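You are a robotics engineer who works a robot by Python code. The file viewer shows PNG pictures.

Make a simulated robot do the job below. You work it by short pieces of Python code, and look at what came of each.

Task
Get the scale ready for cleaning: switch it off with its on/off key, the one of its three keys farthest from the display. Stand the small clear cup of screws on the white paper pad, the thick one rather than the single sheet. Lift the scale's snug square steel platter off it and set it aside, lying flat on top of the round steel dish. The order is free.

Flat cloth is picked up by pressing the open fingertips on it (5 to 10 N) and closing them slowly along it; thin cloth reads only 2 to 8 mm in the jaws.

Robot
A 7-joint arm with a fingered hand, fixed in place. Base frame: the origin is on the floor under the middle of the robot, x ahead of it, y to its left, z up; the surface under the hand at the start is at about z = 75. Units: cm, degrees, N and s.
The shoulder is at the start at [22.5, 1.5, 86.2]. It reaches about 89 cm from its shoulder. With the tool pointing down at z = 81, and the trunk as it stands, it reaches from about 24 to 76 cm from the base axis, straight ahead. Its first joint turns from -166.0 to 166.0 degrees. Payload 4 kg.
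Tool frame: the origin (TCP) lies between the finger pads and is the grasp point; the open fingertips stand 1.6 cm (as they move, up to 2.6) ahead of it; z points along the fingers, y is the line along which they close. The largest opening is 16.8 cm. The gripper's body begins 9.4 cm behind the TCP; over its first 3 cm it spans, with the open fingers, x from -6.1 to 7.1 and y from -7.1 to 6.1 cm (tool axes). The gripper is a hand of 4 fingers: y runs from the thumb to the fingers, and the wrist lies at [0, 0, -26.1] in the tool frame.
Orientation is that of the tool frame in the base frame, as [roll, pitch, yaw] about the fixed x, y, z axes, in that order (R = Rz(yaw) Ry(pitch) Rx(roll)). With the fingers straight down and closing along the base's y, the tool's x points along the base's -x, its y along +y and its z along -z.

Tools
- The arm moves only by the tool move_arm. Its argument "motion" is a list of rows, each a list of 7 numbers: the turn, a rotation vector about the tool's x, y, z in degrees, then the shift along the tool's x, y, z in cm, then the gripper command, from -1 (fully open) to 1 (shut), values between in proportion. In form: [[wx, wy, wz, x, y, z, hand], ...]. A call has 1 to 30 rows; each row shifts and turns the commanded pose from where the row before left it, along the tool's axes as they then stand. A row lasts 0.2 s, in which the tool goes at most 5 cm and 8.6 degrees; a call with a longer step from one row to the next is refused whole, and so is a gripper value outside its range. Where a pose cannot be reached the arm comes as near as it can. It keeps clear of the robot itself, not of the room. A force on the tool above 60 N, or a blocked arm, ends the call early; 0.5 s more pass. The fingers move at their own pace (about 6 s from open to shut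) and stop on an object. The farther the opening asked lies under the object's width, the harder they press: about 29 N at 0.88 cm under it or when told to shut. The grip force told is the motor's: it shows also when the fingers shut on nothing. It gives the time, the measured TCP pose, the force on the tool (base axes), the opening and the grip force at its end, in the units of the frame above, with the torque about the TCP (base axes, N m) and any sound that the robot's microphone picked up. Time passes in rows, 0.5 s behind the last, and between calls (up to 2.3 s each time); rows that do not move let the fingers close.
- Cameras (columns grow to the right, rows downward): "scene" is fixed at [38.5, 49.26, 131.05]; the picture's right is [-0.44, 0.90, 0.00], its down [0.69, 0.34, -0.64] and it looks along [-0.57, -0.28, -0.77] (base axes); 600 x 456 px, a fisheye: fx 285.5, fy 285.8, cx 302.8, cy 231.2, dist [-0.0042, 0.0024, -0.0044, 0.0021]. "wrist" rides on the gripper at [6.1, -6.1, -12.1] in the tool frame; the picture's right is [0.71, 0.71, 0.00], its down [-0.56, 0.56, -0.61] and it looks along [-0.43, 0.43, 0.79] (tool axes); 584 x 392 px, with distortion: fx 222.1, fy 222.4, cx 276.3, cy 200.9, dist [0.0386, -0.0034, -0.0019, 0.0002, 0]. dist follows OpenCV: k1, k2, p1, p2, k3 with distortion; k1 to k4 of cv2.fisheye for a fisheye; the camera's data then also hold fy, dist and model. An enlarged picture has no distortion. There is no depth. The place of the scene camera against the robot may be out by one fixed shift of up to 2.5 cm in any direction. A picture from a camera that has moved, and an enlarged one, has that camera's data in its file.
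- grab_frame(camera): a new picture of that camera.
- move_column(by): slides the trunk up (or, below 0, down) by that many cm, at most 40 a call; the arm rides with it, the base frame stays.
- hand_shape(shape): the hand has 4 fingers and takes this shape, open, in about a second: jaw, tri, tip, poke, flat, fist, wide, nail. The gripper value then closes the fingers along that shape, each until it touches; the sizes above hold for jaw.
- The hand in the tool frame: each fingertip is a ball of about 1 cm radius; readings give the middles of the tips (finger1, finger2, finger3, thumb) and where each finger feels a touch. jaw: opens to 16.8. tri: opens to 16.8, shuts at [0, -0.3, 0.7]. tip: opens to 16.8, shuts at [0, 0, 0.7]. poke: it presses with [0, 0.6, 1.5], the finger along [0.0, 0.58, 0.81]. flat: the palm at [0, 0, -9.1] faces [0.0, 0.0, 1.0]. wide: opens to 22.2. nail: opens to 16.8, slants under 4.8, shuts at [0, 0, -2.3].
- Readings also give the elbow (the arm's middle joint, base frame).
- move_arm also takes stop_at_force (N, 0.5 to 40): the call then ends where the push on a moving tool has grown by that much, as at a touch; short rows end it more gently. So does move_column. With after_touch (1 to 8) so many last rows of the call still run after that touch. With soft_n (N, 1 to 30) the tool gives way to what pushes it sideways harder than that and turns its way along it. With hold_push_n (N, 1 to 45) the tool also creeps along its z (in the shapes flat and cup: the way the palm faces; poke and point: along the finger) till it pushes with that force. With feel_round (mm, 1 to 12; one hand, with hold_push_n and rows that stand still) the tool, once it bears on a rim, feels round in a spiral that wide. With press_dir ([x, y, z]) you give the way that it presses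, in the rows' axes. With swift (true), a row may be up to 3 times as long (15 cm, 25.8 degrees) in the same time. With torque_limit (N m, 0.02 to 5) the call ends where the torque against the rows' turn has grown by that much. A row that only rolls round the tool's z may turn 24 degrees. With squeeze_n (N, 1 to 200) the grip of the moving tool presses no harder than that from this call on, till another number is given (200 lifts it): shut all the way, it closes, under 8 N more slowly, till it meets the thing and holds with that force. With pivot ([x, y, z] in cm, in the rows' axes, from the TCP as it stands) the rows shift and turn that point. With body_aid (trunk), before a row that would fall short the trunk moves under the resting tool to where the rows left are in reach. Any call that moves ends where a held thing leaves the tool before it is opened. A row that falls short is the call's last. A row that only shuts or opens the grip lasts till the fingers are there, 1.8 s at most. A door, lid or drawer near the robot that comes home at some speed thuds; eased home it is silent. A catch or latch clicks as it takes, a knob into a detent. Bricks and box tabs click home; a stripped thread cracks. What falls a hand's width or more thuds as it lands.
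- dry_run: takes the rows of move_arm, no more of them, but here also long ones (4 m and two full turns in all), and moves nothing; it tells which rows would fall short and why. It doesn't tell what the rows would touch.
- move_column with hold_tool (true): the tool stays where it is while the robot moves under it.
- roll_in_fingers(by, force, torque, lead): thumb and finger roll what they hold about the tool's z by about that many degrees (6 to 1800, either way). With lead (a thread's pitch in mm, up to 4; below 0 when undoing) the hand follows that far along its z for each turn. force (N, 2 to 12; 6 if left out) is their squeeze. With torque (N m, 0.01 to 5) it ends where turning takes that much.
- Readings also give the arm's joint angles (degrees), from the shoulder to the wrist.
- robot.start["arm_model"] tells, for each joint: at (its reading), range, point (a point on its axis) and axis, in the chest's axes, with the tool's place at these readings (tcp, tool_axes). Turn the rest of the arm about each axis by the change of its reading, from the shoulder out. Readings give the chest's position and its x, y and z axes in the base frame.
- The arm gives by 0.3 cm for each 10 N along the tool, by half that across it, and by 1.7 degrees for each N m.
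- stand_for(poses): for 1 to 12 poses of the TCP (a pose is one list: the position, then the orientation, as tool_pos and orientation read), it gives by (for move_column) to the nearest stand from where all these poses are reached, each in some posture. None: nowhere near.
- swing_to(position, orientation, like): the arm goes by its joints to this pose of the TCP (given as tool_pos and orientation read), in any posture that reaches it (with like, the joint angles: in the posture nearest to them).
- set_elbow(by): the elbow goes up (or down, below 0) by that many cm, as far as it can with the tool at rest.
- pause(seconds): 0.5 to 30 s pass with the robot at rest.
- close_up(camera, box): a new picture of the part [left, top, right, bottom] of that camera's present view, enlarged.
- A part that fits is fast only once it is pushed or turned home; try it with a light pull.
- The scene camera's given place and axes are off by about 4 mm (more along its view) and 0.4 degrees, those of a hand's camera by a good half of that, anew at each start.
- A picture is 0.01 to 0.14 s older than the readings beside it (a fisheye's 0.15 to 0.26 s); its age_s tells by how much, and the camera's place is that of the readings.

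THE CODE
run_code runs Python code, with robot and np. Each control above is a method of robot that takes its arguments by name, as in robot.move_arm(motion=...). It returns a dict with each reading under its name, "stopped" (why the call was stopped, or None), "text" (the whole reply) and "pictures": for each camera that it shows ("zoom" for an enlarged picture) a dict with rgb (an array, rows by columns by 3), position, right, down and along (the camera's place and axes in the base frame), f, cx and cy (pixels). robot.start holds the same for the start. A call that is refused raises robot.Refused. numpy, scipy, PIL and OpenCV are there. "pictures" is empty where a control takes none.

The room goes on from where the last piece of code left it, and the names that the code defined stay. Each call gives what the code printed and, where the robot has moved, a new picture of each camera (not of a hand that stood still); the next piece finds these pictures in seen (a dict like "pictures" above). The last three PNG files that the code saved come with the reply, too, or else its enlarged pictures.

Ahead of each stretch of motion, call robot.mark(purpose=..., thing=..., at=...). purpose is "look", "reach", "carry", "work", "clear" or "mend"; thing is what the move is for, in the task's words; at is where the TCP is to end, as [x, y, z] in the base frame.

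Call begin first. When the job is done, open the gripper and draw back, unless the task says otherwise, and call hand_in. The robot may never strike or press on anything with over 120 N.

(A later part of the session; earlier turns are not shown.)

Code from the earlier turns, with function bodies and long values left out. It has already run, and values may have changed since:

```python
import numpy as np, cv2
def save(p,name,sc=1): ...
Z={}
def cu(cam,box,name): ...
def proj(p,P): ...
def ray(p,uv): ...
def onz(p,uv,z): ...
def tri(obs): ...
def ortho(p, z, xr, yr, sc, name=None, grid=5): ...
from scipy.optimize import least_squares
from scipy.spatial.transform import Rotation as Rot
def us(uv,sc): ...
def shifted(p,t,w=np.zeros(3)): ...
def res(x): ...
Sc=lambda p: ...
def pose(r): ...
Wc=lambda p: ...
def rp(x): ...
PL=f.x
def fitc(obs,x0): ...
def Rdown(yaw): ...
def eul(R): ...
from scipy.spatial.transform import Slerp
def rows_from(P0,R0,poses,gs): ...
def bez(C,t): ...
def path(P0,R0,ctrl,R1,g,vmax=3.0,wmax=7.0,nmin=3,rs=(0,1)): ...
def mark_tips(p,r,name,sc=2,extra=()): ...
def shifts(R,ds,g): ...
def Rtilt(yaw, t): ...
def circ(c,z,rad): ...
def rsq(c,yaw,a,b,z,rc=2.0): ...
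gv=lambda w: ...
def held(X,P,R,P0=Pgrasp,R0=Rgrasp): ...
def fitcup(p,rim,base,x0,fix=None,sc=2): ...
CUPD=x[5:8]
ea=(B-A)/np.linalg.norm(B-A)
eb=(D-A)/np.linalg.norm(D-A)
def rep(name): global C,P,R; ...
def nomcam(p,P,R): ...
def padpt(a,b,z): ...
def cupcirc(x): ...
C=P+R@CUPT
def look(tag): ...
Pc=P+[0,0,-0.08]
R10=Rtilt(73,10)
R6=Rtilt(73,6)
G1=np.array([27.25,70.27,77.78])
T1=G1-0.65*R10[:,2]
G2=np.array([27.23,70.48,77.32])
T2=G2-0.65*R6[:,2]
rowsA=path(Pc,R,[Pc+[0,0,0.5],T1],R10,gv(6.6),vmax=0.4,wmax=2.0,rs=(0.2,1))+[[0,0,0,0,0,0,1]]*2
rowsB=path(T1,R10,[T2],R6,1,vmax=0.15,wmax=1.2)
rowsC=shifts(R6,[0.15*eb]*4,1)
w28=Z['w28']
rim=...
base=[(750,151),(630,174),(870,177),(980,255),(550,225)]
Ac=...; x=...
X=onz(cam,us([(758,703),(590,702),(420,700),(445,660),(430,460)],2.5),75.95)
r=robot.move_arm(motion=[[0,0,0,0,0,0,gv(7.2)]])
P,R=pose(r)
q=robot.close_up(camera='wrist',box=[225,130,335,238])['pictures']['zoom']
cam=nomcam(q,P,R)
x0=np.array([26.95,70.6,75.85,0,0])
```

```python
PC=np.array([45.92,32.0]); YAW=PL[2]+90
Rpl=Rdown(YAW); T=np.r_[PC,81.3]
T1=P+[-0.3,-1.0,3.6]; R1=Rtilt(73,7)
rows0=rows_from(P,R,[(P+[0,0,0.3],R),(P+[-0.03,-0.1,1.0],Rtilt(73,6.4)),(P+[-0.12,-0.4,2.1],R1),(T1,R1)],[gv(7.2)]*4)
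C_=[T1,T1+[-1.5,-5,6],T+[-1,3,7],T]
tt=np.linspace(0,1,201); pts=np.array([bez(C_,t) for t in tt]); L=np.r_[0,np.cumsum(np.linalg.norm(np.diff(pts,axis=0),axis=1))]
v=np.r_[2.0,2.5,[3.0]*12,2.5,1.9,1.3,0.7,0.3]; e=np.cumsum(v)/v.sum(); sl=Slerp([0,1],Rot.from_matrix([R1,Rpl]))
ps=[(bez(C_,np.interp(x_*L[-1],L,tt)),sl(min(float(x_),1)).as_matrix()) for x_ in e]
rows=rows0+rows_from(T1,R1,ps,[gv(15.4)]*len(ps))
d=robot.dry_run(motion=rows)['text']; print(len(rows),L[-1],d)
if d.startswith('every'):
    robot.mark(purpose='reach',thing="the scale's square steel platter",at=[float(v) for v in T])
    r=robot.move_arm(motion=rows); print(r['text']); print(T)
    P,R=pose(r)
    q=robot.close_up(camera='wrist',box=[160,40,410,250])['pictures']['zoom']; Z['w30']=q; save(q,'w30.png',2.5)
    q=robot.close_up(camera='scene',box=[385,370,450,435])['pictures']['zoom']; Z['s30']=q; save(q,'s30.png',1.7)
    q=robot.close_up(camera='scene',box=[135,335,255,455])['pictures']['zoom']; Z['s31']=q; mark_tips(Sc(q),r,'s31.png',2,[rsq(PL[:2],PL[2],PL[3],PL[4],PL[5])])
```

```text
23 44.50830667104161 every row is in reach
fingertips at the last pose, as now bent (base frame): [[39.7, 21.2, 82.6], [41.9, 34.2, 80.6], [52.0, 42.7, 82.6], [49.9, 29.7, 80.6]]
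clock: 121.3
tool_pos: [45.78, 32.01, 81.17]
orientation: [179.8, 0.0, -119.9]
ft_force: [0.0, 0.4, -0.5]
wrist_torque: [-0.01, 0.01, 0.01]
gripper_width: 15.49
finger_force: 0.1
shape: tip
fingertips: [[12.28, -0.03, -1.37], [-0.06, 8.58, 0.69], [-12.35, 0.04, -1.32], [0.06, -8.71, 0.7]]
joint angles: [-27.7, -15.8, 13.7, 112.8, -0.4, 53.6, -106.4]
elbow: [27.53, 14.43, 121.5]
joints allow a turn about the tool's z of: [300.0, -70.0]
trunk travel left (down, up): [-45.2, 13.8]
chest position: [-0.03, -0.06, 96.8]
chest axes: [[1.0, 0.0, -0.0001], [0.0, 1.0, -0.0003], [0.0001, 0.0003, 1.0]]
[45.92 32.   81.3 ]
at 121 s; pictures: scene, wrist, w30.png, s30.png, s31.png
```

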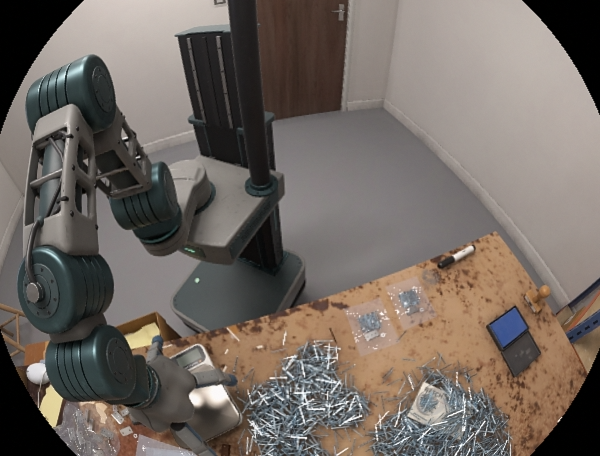

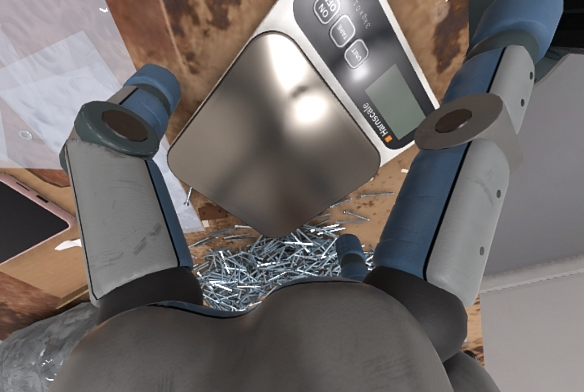

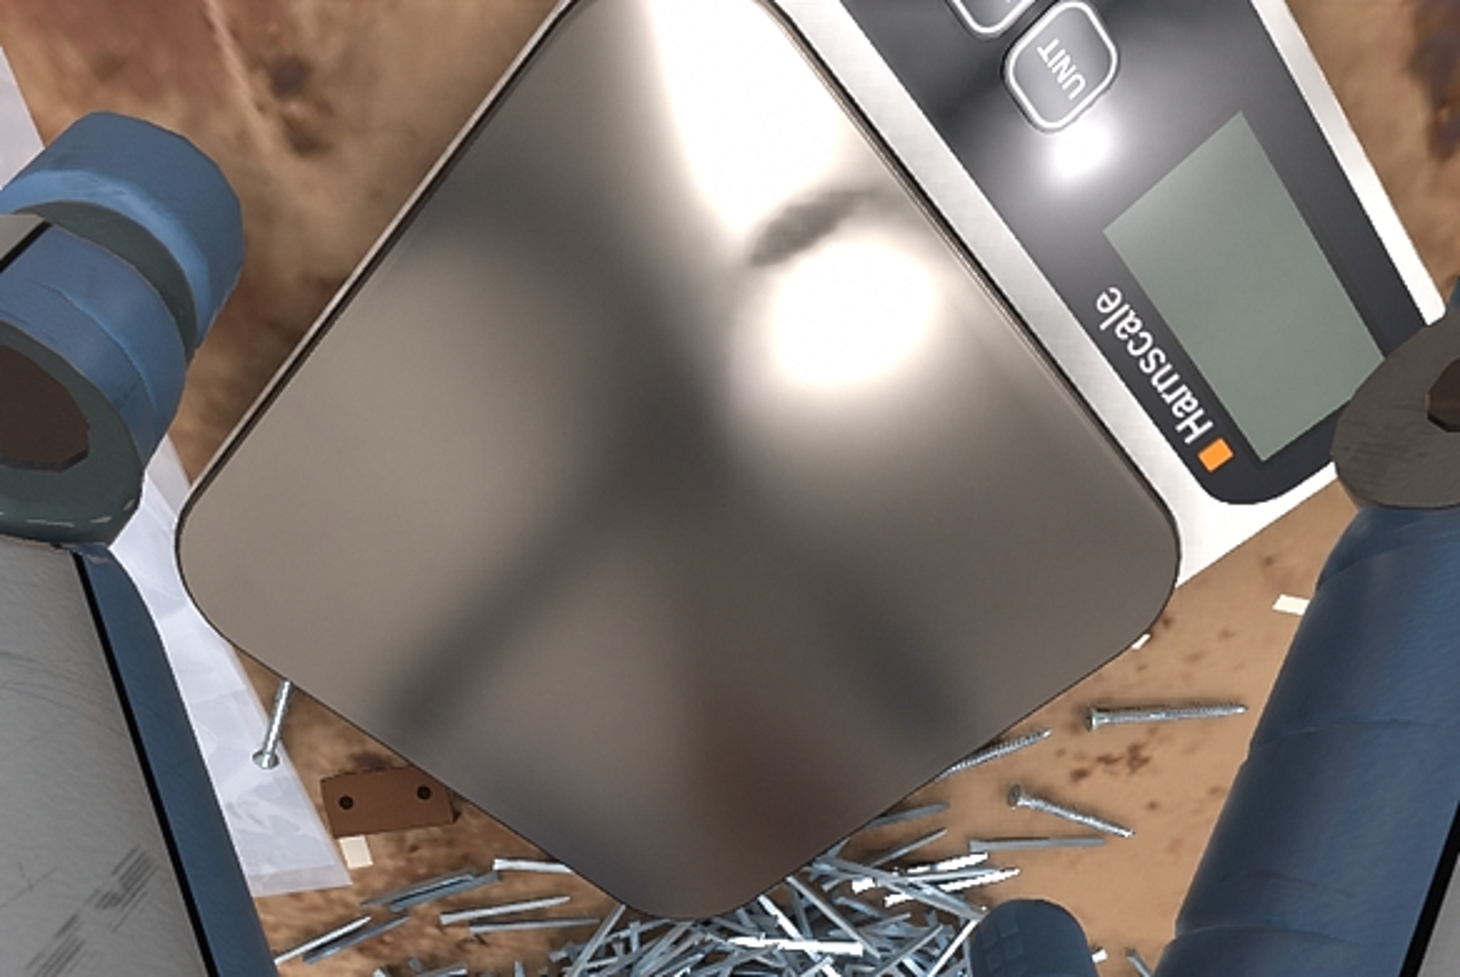

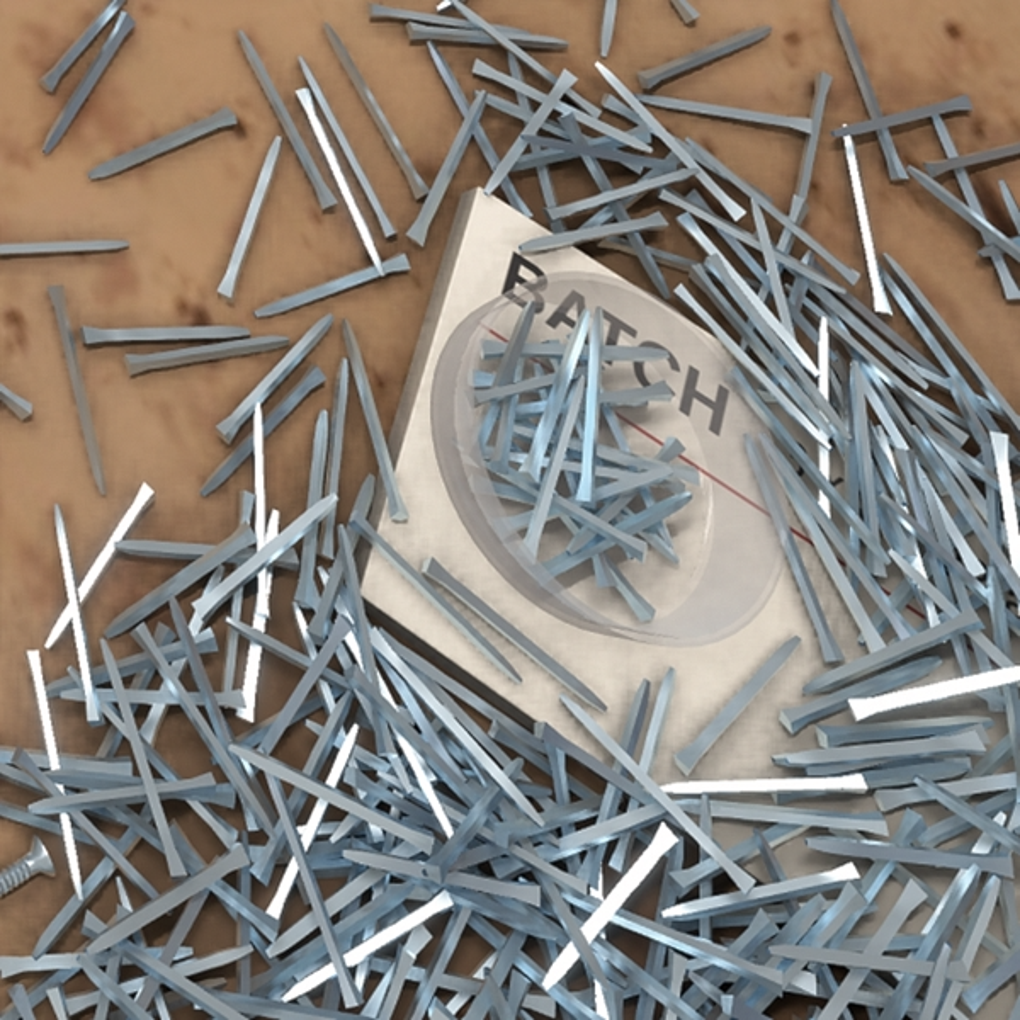

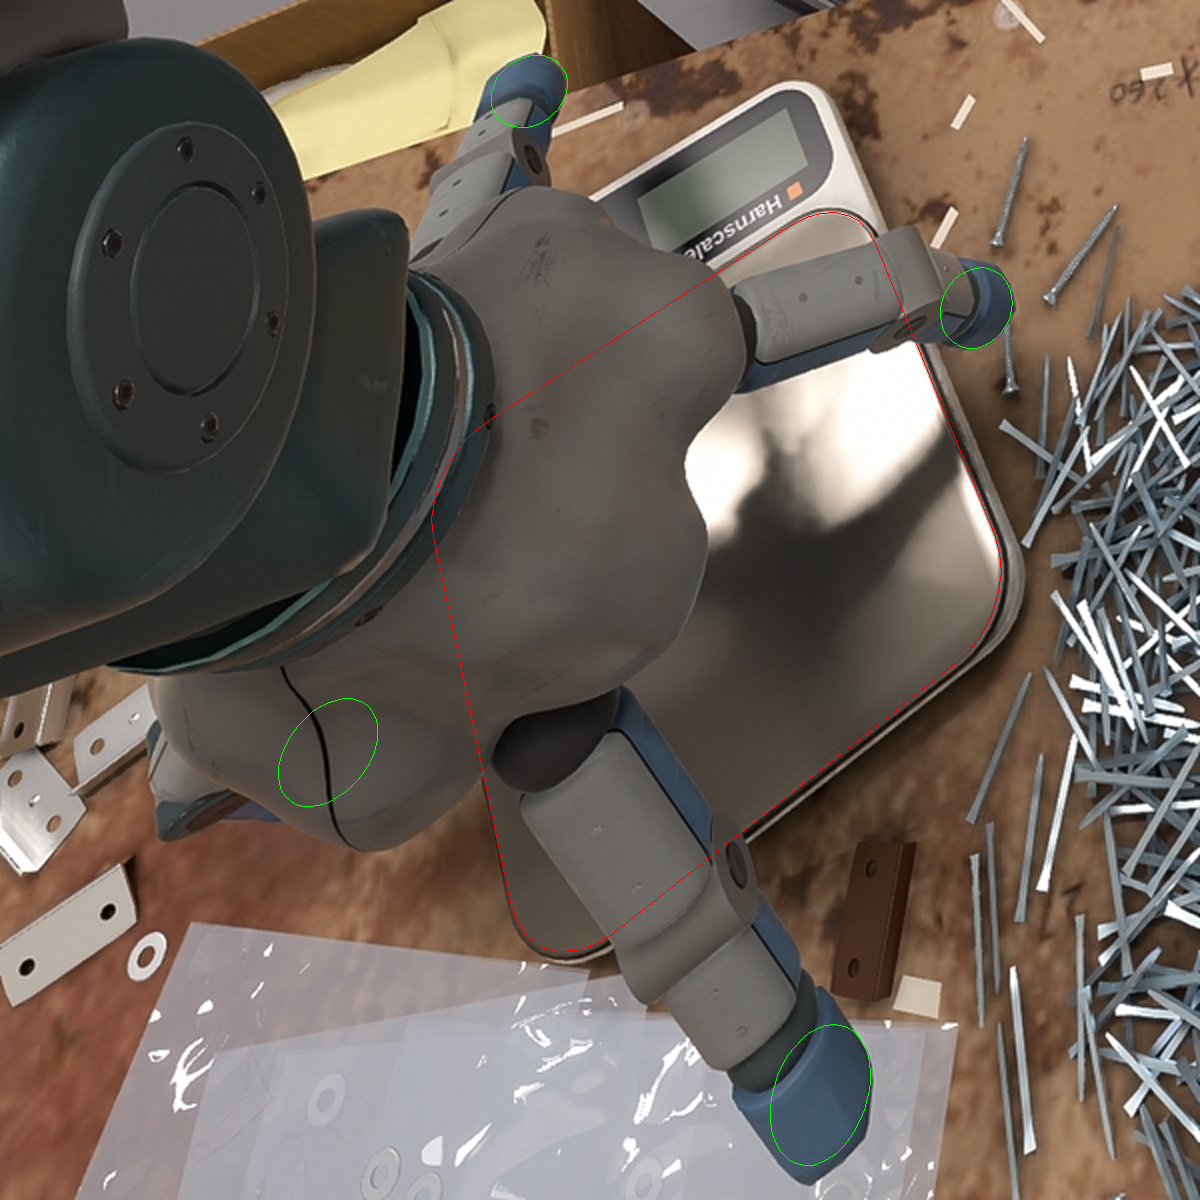

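```python
V={'a':(Z['w_sc'],2.5,0.1,0.3),'s':(Sc(Z['s_sc2']),2,0.25,0.3),'b':(Z['w2'],2.5,0.15,0.3),'c':(Z['w30'],2.5,0.15,0.3)}
F={'a':dict(tare=(509,300),unit=(584,279),logo=(934,247),d1=(670,167),d2=(706,283),d3=(962,211),d4=(935,93),hole=(225,186),sA=(1121,441),sB=(1125,334),sC=(1207,152),wash=(169,756),b1=(919,911),b2=(894,962)),
's':dict(tare=(497,304),unit=(550,269),logo=(780,170),d1=(612,178),d2=(633,243),d3=(794,139),d4=(771,81),hole=(328,328),sA=(952,291),sB=(938,213),sC=(960,86),wash=(90,985),b1=(862,893),b2=(843,998),sD=(911,1029)),
'b':dict(tare=(895,66),unit=(955,166),logo=(1094,548),d1=(1125,220),d2=(991,325),d3=(1140,558),d4=(1265,481),sC=(1196,701),b1=(383,790),b2=(317,793)),
'c':dict(unit=(1062,65),logo=(1216,455),d1=(1242,112),d2=(1102,232),d3=(1264,462),b1=(424,793),b2=(346,802),sD=(355,851))}
ED=[('a','u+',(436,567)),('a','u+',(570,866)),('a','v+',(720,934)),('a','v+',(1070,856)),('s','v-',(480,392)),('s','v-',(760,208)),('s','u+',(403,600)),('s','u+',(467,900)),
('b','v+',(250,668)),('b','v+',(540,898)),('b','u-',(700,897)),('b','u-',(980,735)),('c','v+',(260,663)),('c','v+',(600,893)),('c','u-',(790,877)),('c','u-',(1110,660)),
('c','u+',(380,236)),('c','u+',(250,411)),('c','v-',(960,232)),('c','v-',(1100,413)),('b','u+',(396,205))]
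names=sorted(F['s']); keys=list(V)
X0=np.array([tri([(V[k][0],us(F[k][n],V[k][1])) for k in keys if n in F[k]])[0] for n in names])
def ba(x):
    cams={k:shifted(V[k][0],x[6*i:6*i+3],x[6*i+3:6*i+6]) for i,k in enumerate(keys)}; pl=x[24:30]; X=x[30:].reshape(-1,3); o=[]
    for i,k in enumerate(keys):
        o+=list(x[6*i:6*i+3]/V[k][2])+list(x[6*i+3:6*i+6]/V[k][3])
        for n,uv in F[k].items(): o+=list((proj(cams[k],X[names.index(n)])-us(uv,V[k][1]))/0.6)
    a=np.radians(pl[2]); U={'u':np.array([np.cos(a),np.sin(a),0]),'v':np.array([-np.sin(a),np.cos(a),0])}; rho=0.15
    for k,sd_,uv in ED:
        n=U[sd_[0]]*(1 if sd_[1]=='+' else -1); h=(pl[3] if sd_[0]=='u' else pl[4])/2
        d=ray(cams[k],us(uv,V[k][1]))[0]; c=cams[k]['position']-[pl[0],pl[1],0]
        d2=np.array([d@n,d[2]]); d2/=np.linalg.norm(d2); c2=np.array([c@n-(h-rho),c[2]-(pl[5]-rho)])
        o.append(((c2@[-d2[1],d2[0]])-rho)/0.04)
    return np.array(o)
f=least_squares(ba,np.r_[np.zeros(24),PL,X0.ravel()]); x=f.x
print(x[:24].reshape(4,6)); print('platter',x[24:30],f.fun[-len(ED):]); print({n:p for n,p in zip(names,x[30:].reshape(-1,3))})
cov=np.linalg.inv(f.jac.T@f.jac); print(np.sqrt(np.diag(cov))[18:30])
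camc=shifted(V['c'][0],x[18:21],x[21:24]); print(camc['position'],nomcam(camc,P,R)['position'])
PL2=x[24:30].copy()
mark_tips(camc,r,'w30m.png',2.5,[rsq(PL2[:2],PL2[2],PL2[3],PL2[4],PL2[5]-0.08)])
print(robot.dry_run(motion=[[0,0,0,0,0,0,-0.8]])['text'])
```

```text
[[-0.05  0.02 -0.01  0.15  0.2  -0.  ]
 [-0.1   0.07 -0.23 -0.14 -0.03 -0.11]
 [ 0.14 -0.02  0.1   0.27  0.11  0.03]
 [ 0.01 -0.05 -0.   -0.01 -0.06  0.08]]
platter [ 45.97  32.16 -29.49  13.62  13.4   77.26] [-3.05 -0.08  0.14 -0.27  0.45  1.49  0.42  0.76  0.65 -2.34  0.54  0.09
 -0.2   2.   -0.47 -0.21 -0.21 -0.33 -0.67 -1.14  2.37]
{'b1': array([49.9 , 40.03, 75.22]), 'b2': array([51.55, 40.79, 75.22]), 'd1': array([40.43, 23.51, 76.82]), 'd2': array([41.51, 25.35, 76.81]), 'd3': array([37.19, 27.8 , 76.8 ]), 'd4': array([36.16, 25.99, 76.79]), 'hole': array([47.24, 17.87, 74.96]), 'logo': array([38.02, 27.92, 76.76]), 'sA': array([38.31, 34.09, 74.99]), 'sB': array([36.79, 32.4 , 74.95]), 'sC': array([33.45, 30.78, 74.94]), 'sD': array([51.3 , 42.54, 74.96]), 'tare': array([44.38, 22.92, 76.86]), 'unit': array([43.05, 23.67, 76.9 ]), 'wash': array([59.44, 24.12, 74.93])}
[0.1  0.1  0.1  0.22 0.22 0.16 0.11 0.12 0.22 0.11 0.11 0.19]
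[48.19 23.53 93.33] [48.06 23.66 93.25]
every row is in reach
fingertips at the last pose, as now bent (base frame): [[39.7, 21.2, 82.6], [38.4, 36.2, 80.6], [52.0, 42.7, 82.6], [53.4, 27.6, 80.6]]
at 121 s; pictures: scene, wrist, w30m.png
```

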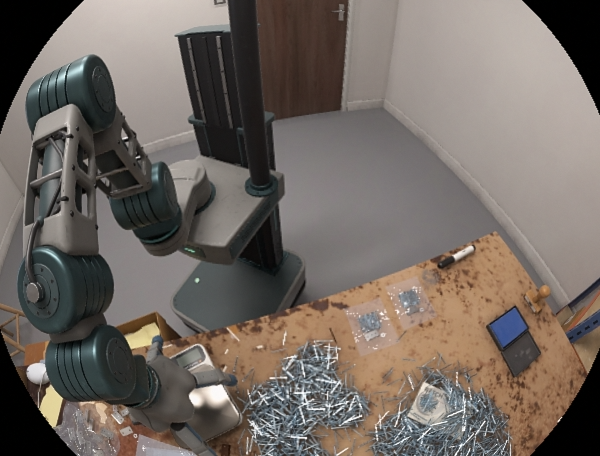

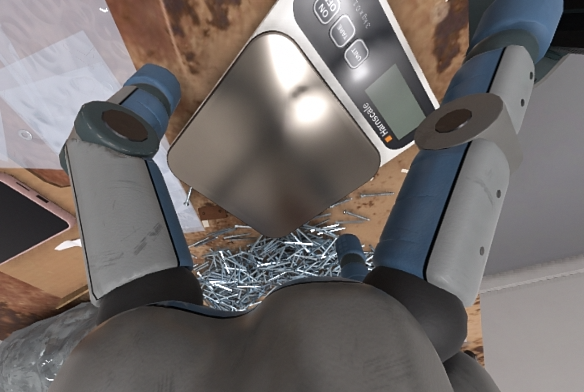

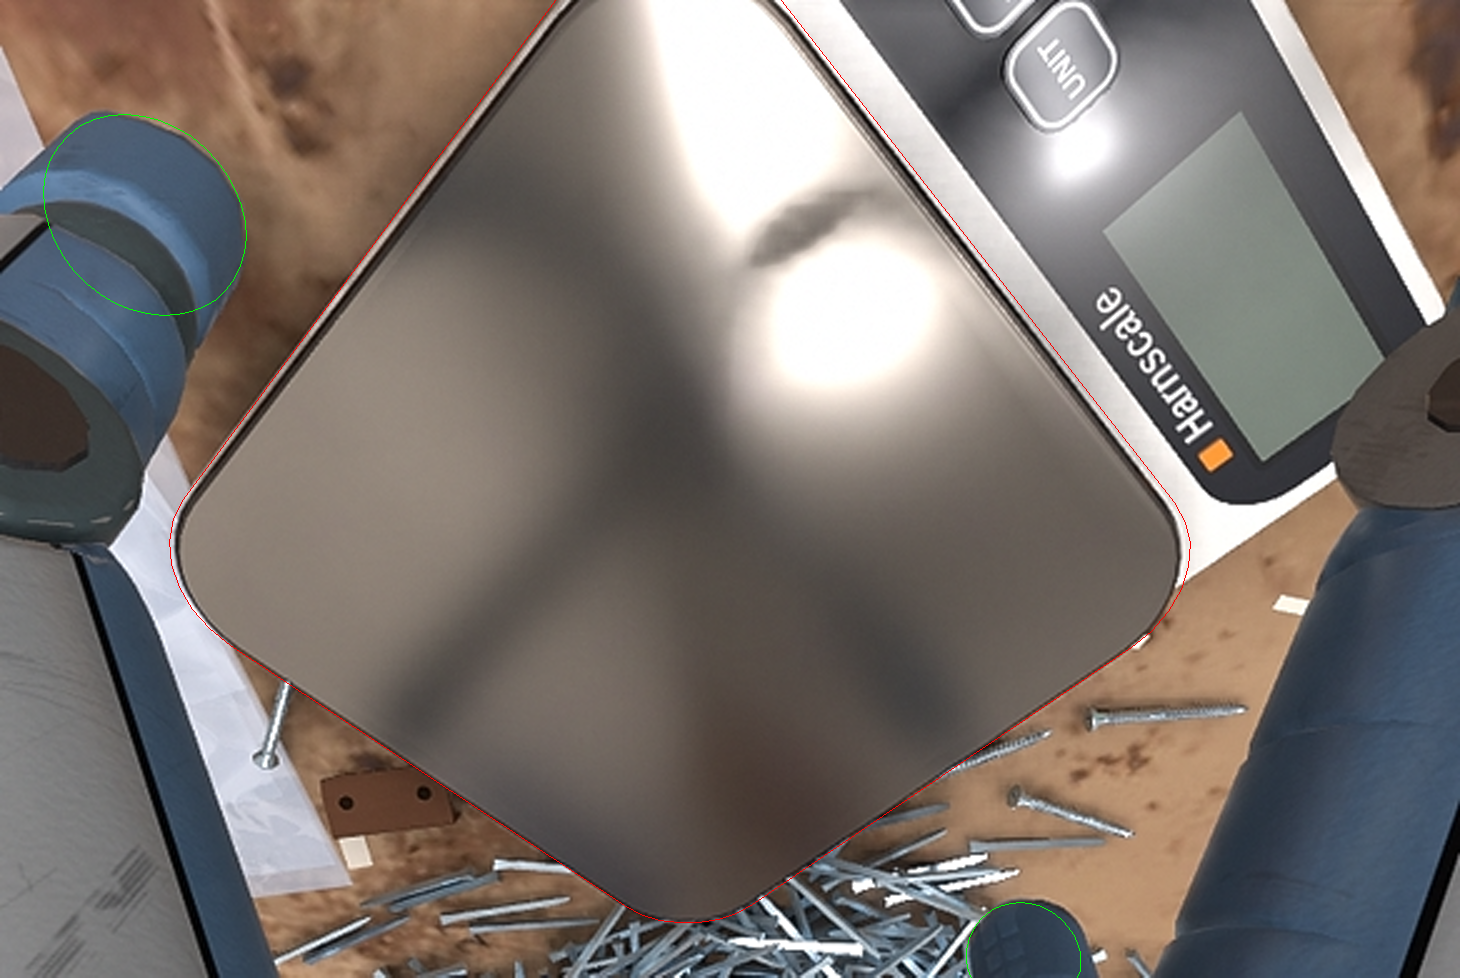

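```python
cams={k:shifted(V[k][0],x[6*i:6*i+3],x[6*i+3:6*i+6]) for i,k in enumerate(keys)}
a_=np.radians(PL2[2]); U={'u':np.array([np.cos(a_),np.sin(a_),0]),'v':np.array([-np.sin(a_),np.cos(a_),0])}
hs=np.arange(6.0,7.4,0.004); rowsim=[]
for k in keys:
    rr=[]
    for sd_ in('u+','u-','v+','v-'):
        n=U[sd_[0]]*(1 if sd_[1]=='+' else -1); t=U['v' if sd_[0]=='u' else 'u']
        X=np.array([PL2[0],PL2[1],77.4])+hs[None,:,None]*n+np.linspace(-4,4,160)[:,None,None]*t
        uv=np.nan_to_num(proj(cams[k],X),nan=-9).astype(np.float32); im=cv2.remap(cams[k]['rgb'],uv[...,0],uv[...,1],cv2.INTER_CUBIC)
        im=np.vstack([im,np.zeros((50,im.shape[1],3),np.uint8)])
        for h in np.arange(6.0,7.39,0.2):
            c=int((h-6)/0.004); cv2.line(im,(c,150),(c,170),(0,255,0),1); cv2.putText(im,'%.1f'%h,(c,182),0,0.35,(255,255,0),1)
        c=cams[k]['position']-[PL2[0],PL2[1],77.4]
        cv2.putText(im,'%s %s slope %.2f'%(k,sd_,(6.7-c@n)/c[2]),(5,202),0,0.5,(255,255,255),1); rr.append(im)
    rowsim.append(np.hstack(rr))
save(np.vstack(rowsim),'prof.png')
```

```text
at 121 s; pictures: prof.png
```

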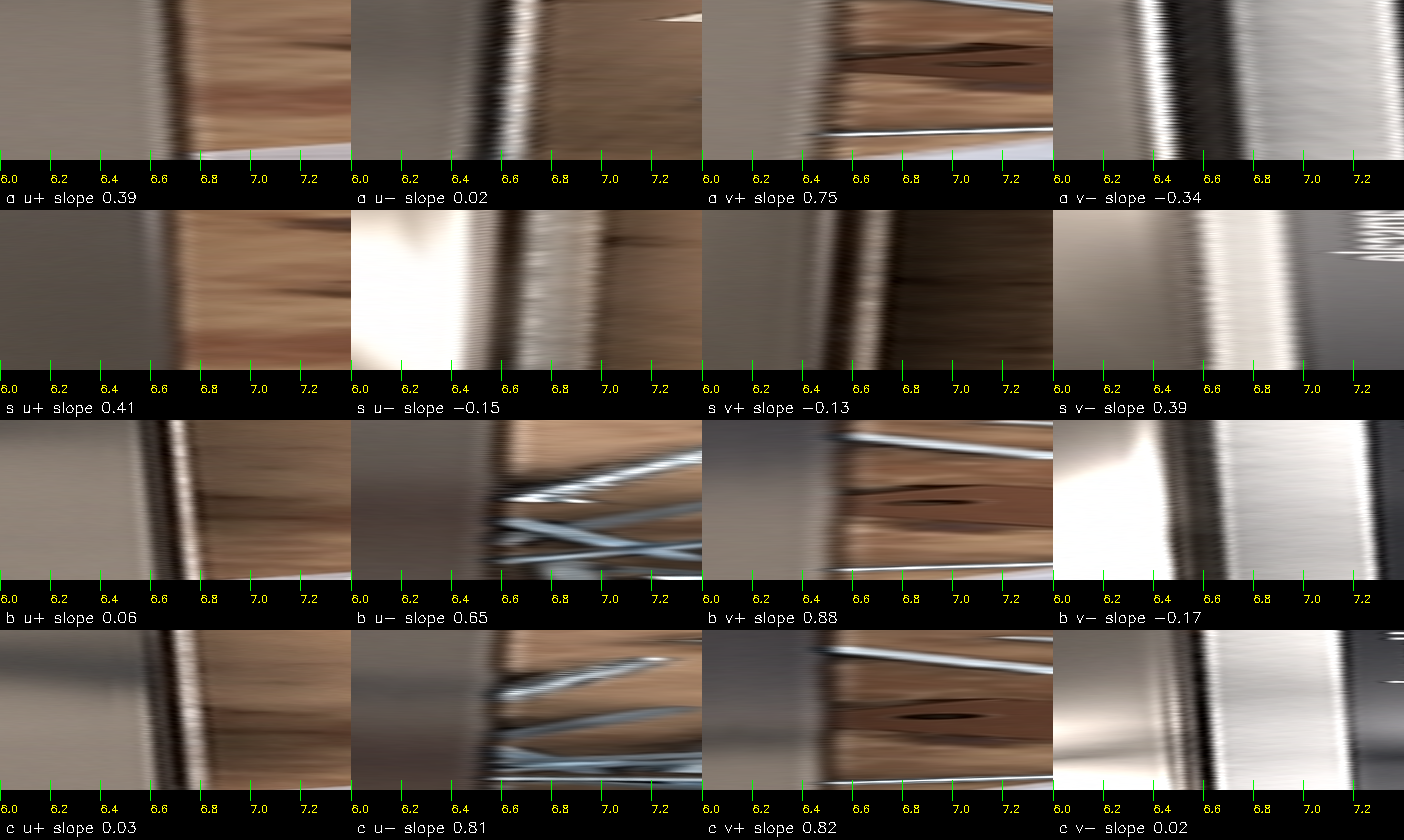

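```python
Pc=np.array([45.91,31.89,81.27]); PC=np.array([45.99,32.10]); Rc=Rpl; Rpl=Rdown(60.05)
T=np.r_[PC,77.33+0.68]
robot.mark(purpose='reach',thing="the scale's square steel platter",at=[float(v) for v in T])
rows=path(Pc,Rc,[T+[0,0,1.5],T],Rpl,gv(14.6),vmax=0.7)
r=robot.move_arm(motion=rows); print(r['text']); print(T)
P,R=pose(r); print([P+R@np.array(t) for t in r['fingertips']])
q=robot.close_up(camera='wrist',box=[150,40,420,280])['pictures']['zoom']; Z['w32']=q; print(q['position'])
mark_tips(q,r,'w32.png',2.5,[rsq(PC,-29.95,13.33,13.16,77.4)])
q=robot.close_up(camera='scene',box=[195,365,255,425])['pictures']['zoom']; Z['s32']=q; mark_tips(Sc(q),r,'s32.png',1.5)
```

```text
clock: 123.1
tool_pos: [45.93, 32.2, 78.04]
orientation: [179.8, 0.0, -119.9]
ft_force: [-0.4, -0.1, 0.5]
wrist_torque: [-0.03, 0.02, 0.01]
gripper_width: 14.54
finger_force: 0.1
shape: tip
fingertips: [[12.39, 0.04, -1.19], [0.04, 8.17, 0.63], [-12.48, -0.03, -1.23], [-0.06, -8.28, 0.59]]
joint angles: [-27.7, -16.1, 18.1, 114.2, -0.3, 47.8, -106.1]
elbow: [28.88, 15.79, 120.9]
joints allow a turn about the tool's z of: [300.0, -70.0]
trunk travel left (down, up): [-45.2, 13.8]
chest position: [-0.03, -0.06, 96.8]
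chest axes: [[1.0, 0.0, -0.0001], [0.0, 1.0, -0.0002], [0.0001, 0.0002, 1.0]]
[45.99 32.1  78.01]
[array([39.72, 21.48, 79.23]), array([38.83, 36.24, 77.44]), array([52.18, 43.  , 79.27]), array([53.14, 28.13, 77.42])]
[48.21 23.87 89.93]
at 123 s; pictures: scene, wrist, w32.png, s32.png
```

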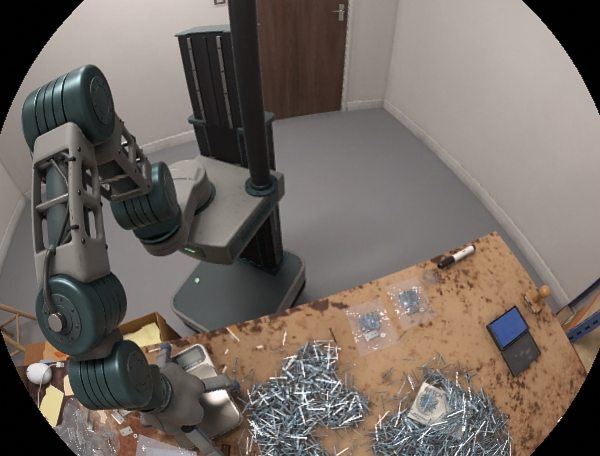

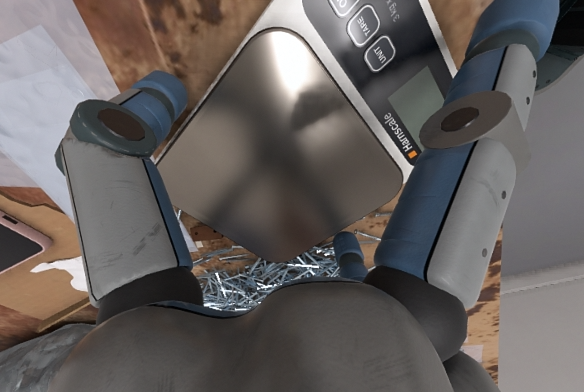

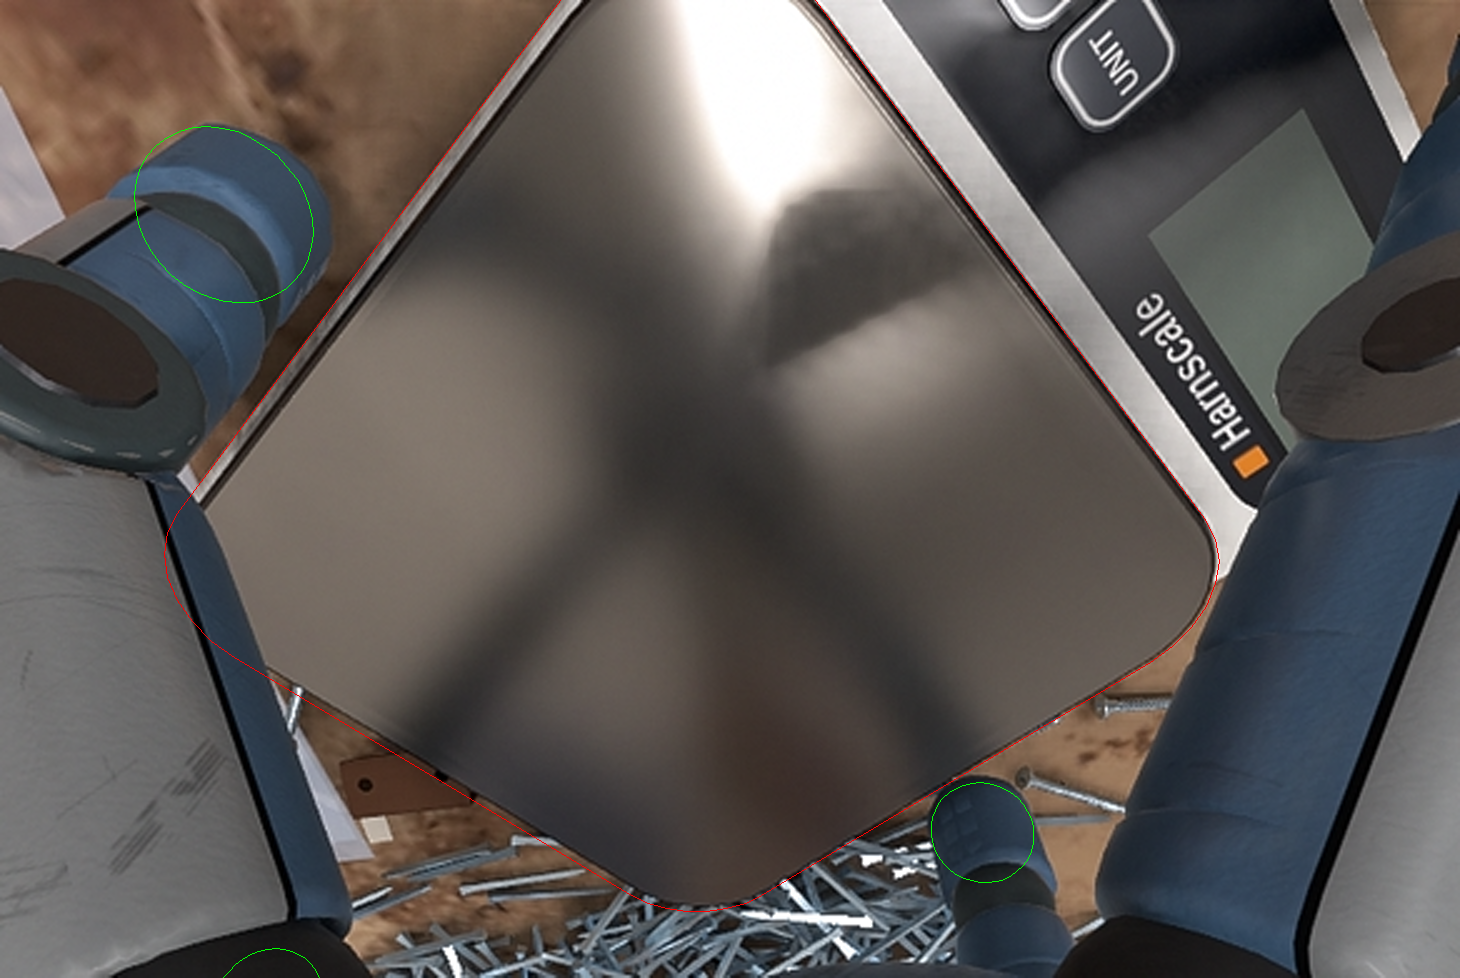

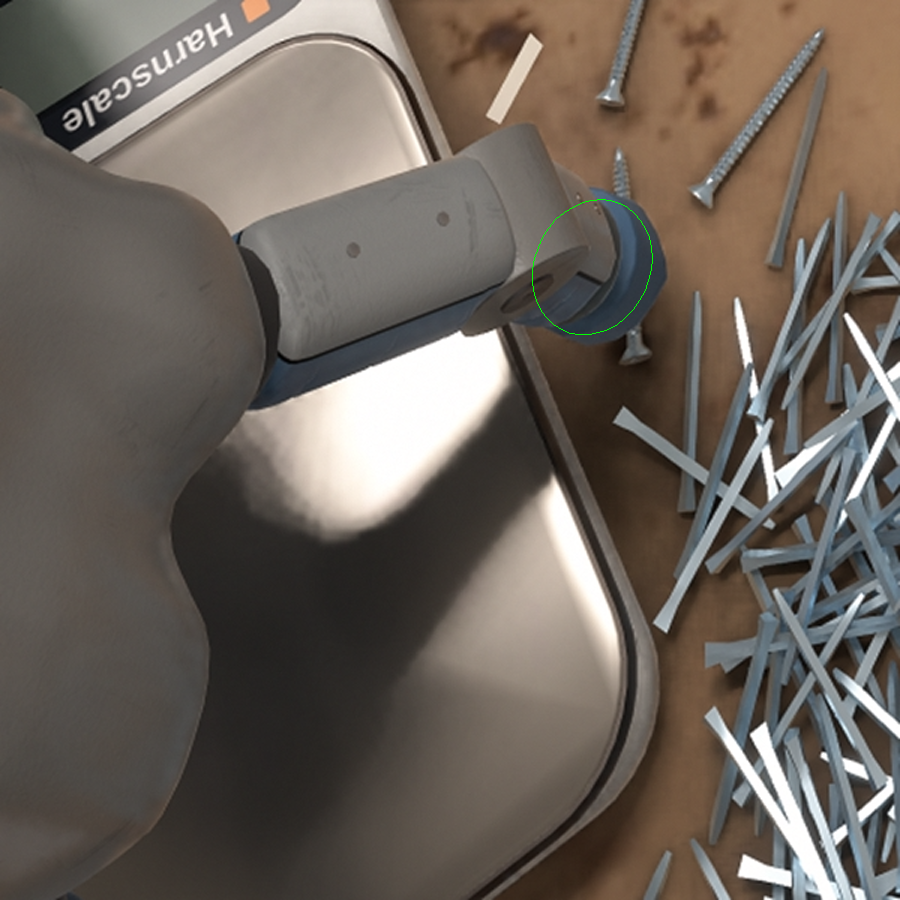

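```python
gp=gv(12.2)
r=robot.move_arm(motion=[[0,0,0,0,0,0.05,gp],[0,0,0,0,0,0,gp],[0,0,0,0,0,0,gp],[0,0,0,0,0,0,gp],[0,0,0,0,0,0,gp]],squeeze_n=14); print(r['text'])
P,R=pose(r); print([P+R@np.array(t) for t in r['fingertips']])
q=robot.close_up(camera='wrist',box=[150,20,420,280])['pictures']['zoom']; Z['w33']=q; print(q['position'])
mark_tips(q,r,'w33.png',2.5,[rsq(PC,-29.95,13.33,13.16,77.4)])
```

```text
clock: 125.0
tool_pos: [45.97, 32.18, 78.06]
orientation: [179.9, 0.0, -119.9]
ft_force: [1.2, -1.2, -0.3]
mean force: [1.18, -0.63, 0.02]
wrist_torque: [-0.05, -0.06, 0.01]
gripper_width: 13.03
finger_force: 14.1
shape: tip
fingertips: [[10.44, 0.04, 0.18], [-0.04, 7.29, 0.63], [-10.44, 0.07, 0.15], [-0.05, -7.44, 0.68]]
touch: [-, [0.02, 6.7, 0.63], -, [-0.07, -6.9, 0.56]]
joint angles: [-27.7, -16.2, 18.0, 114.2, -0.1, 47.8, -106.2]
elbow: [28.88, 15.79, 120.9]
joints allow a turn about the tool's z of: [300.0, -70.0]
trunk travel left (down, up): [-45.2, 13.8]
chest position: [-0.03, -0.07, 96.8]
chest axes: [[1.0, -0.0001, -0.0001], [0.0001, 1.0, -0.0001], [0.0001, 0.0001, 1.0]]
[array([40.73, 23.15, 77.88]), array([39.67, 35.85, 77.44]), array([51.11, 41.27, 77.91]), array([52.44, 28.52, 77.37])]
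[48.29 23.8  89.92]
at 125 s; pictures: scene, wrist, w33.png
```

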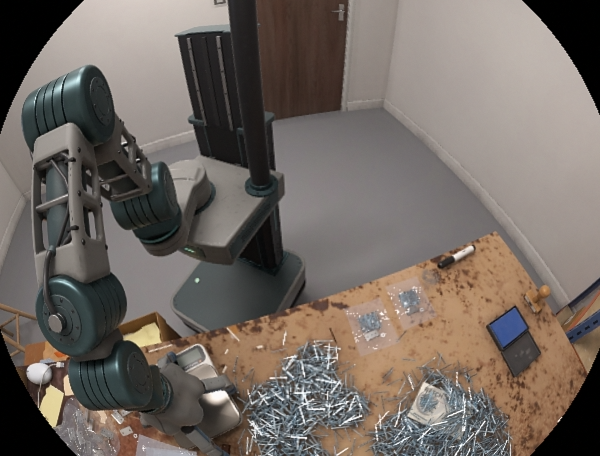

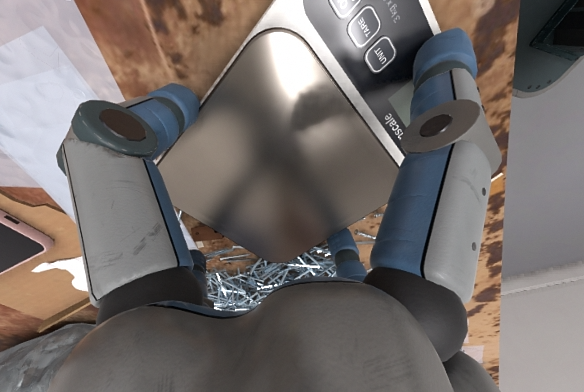

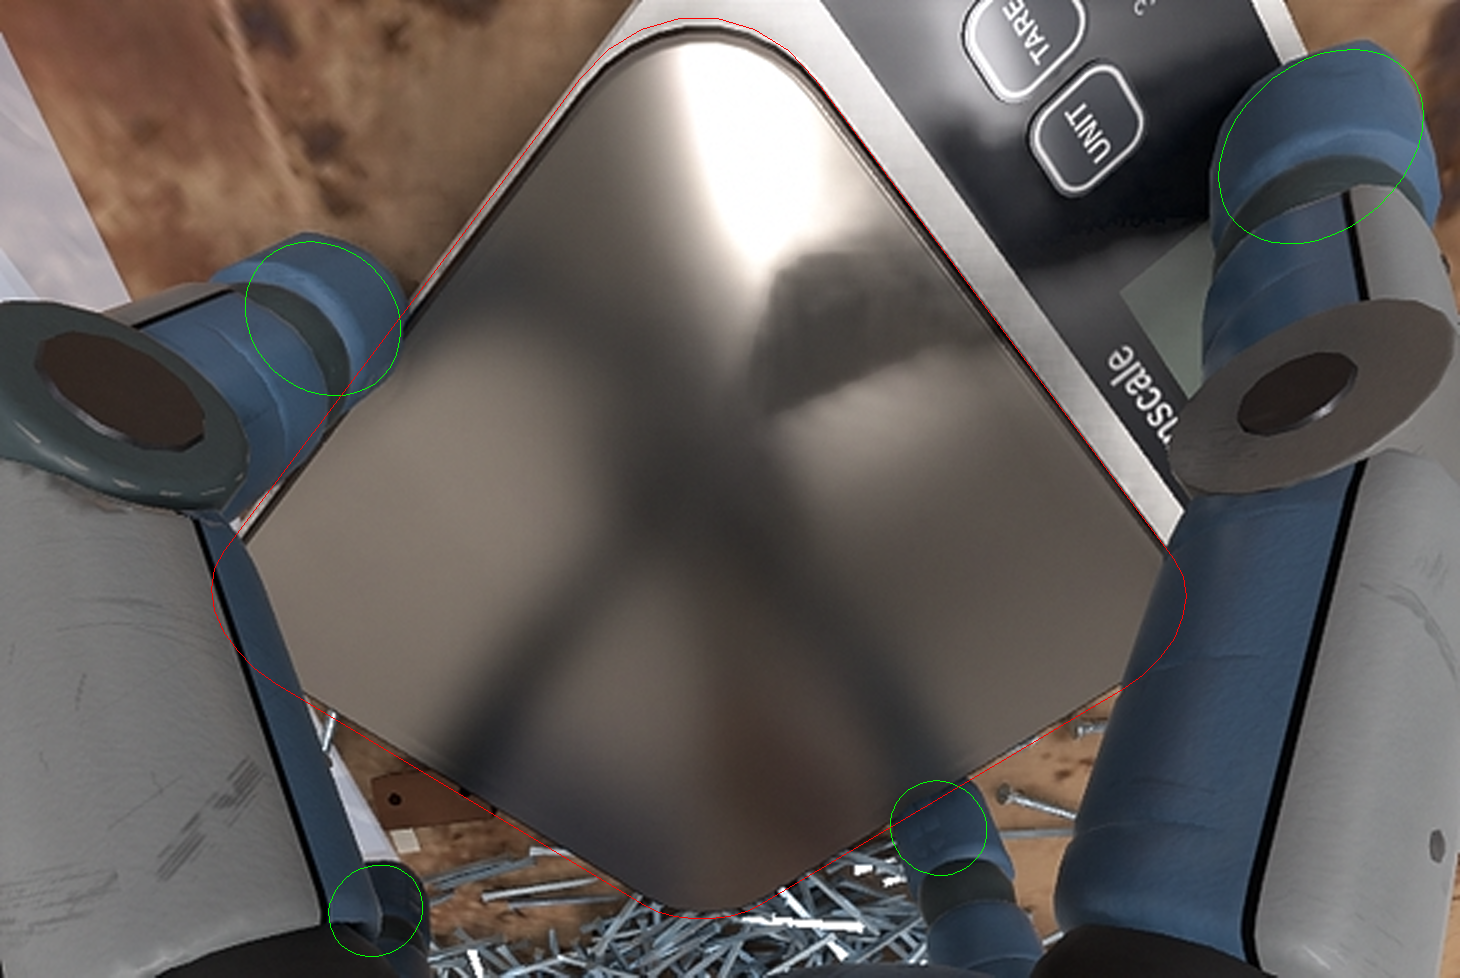

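```python
Pg2,Rg2=P.copy(),R.copy()
robot.mark(purpose='work',thing="the scale's square steel platter, pulling it off",at=[float(P[0]),float(P[1]),79.6])
r=robot.move_arm(motion=shifts(R,[[0,0,d] for d in (0.1,0.15,0.15,0.2,0.2,0.25,0.25,0.2,0,0)],gp)); print(r['text'])
P,R=pose(r)
q=robot.close_up(camera='wrist',box=[150,20,420,280])['pictures']['zoom']; Z['w34']=q
mark_tips(q,r,'w34.png',2.5,[held(rsq(PC,-29.95,13.33,13.16,77.4),P,R,Pg2,Rg2),np.array([43.05,23.67,76.9])])
q=robot.close_up(camera='scene',box=[135,335,255,455])['pictures']['zoom']; Z['s34']=q; save(np.hstack([Z['s31']['rgb'],q['rgb']]),'s34.png',1.2)
```

```text
clock: 127.1
tool_pos: [45.96, 32.07, 79.31]
orientation: [179.8, 0.0, -119.9]
ft_force: [-0.2, 0.4, -0.7]
mean force: [0.07, -0.04, -0.7]
wrist_torque: [0.04, 0.03, 0.0]
gripper_width: 13.01
finger_force: 14.4
shape: tip
fingertips: [[9.8, 0.0, 0.39], [-0.04, 7.29, 0.63], [-9.79, 0.01, 0.47], [-0.05, -7.44, 0.68]]
touch: [-, [0.06, 6.68, 0.51], -, [-0.03, -6.82, 0.48]]
joint angles: [-27.6, -16.3, 16.1, 113.7, -0.3, 50.3, -106.0]
elbow: [28.06, 15.11, 121.08]
joints allow a turn about the tool's z of: [300.0, -70.0]
trunk travel left (down, up): [-45.2, 13.8]
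chest position: [-0.03, -0.06, 96.8]
chest axes: [[1.0, 0.0, -0.0001], [0.0, 1.0, -0.0002], [0.0001, 0.0002, 1.0]]
at 127 s; pictures: scene, wrist, w34.png, s34.png
```

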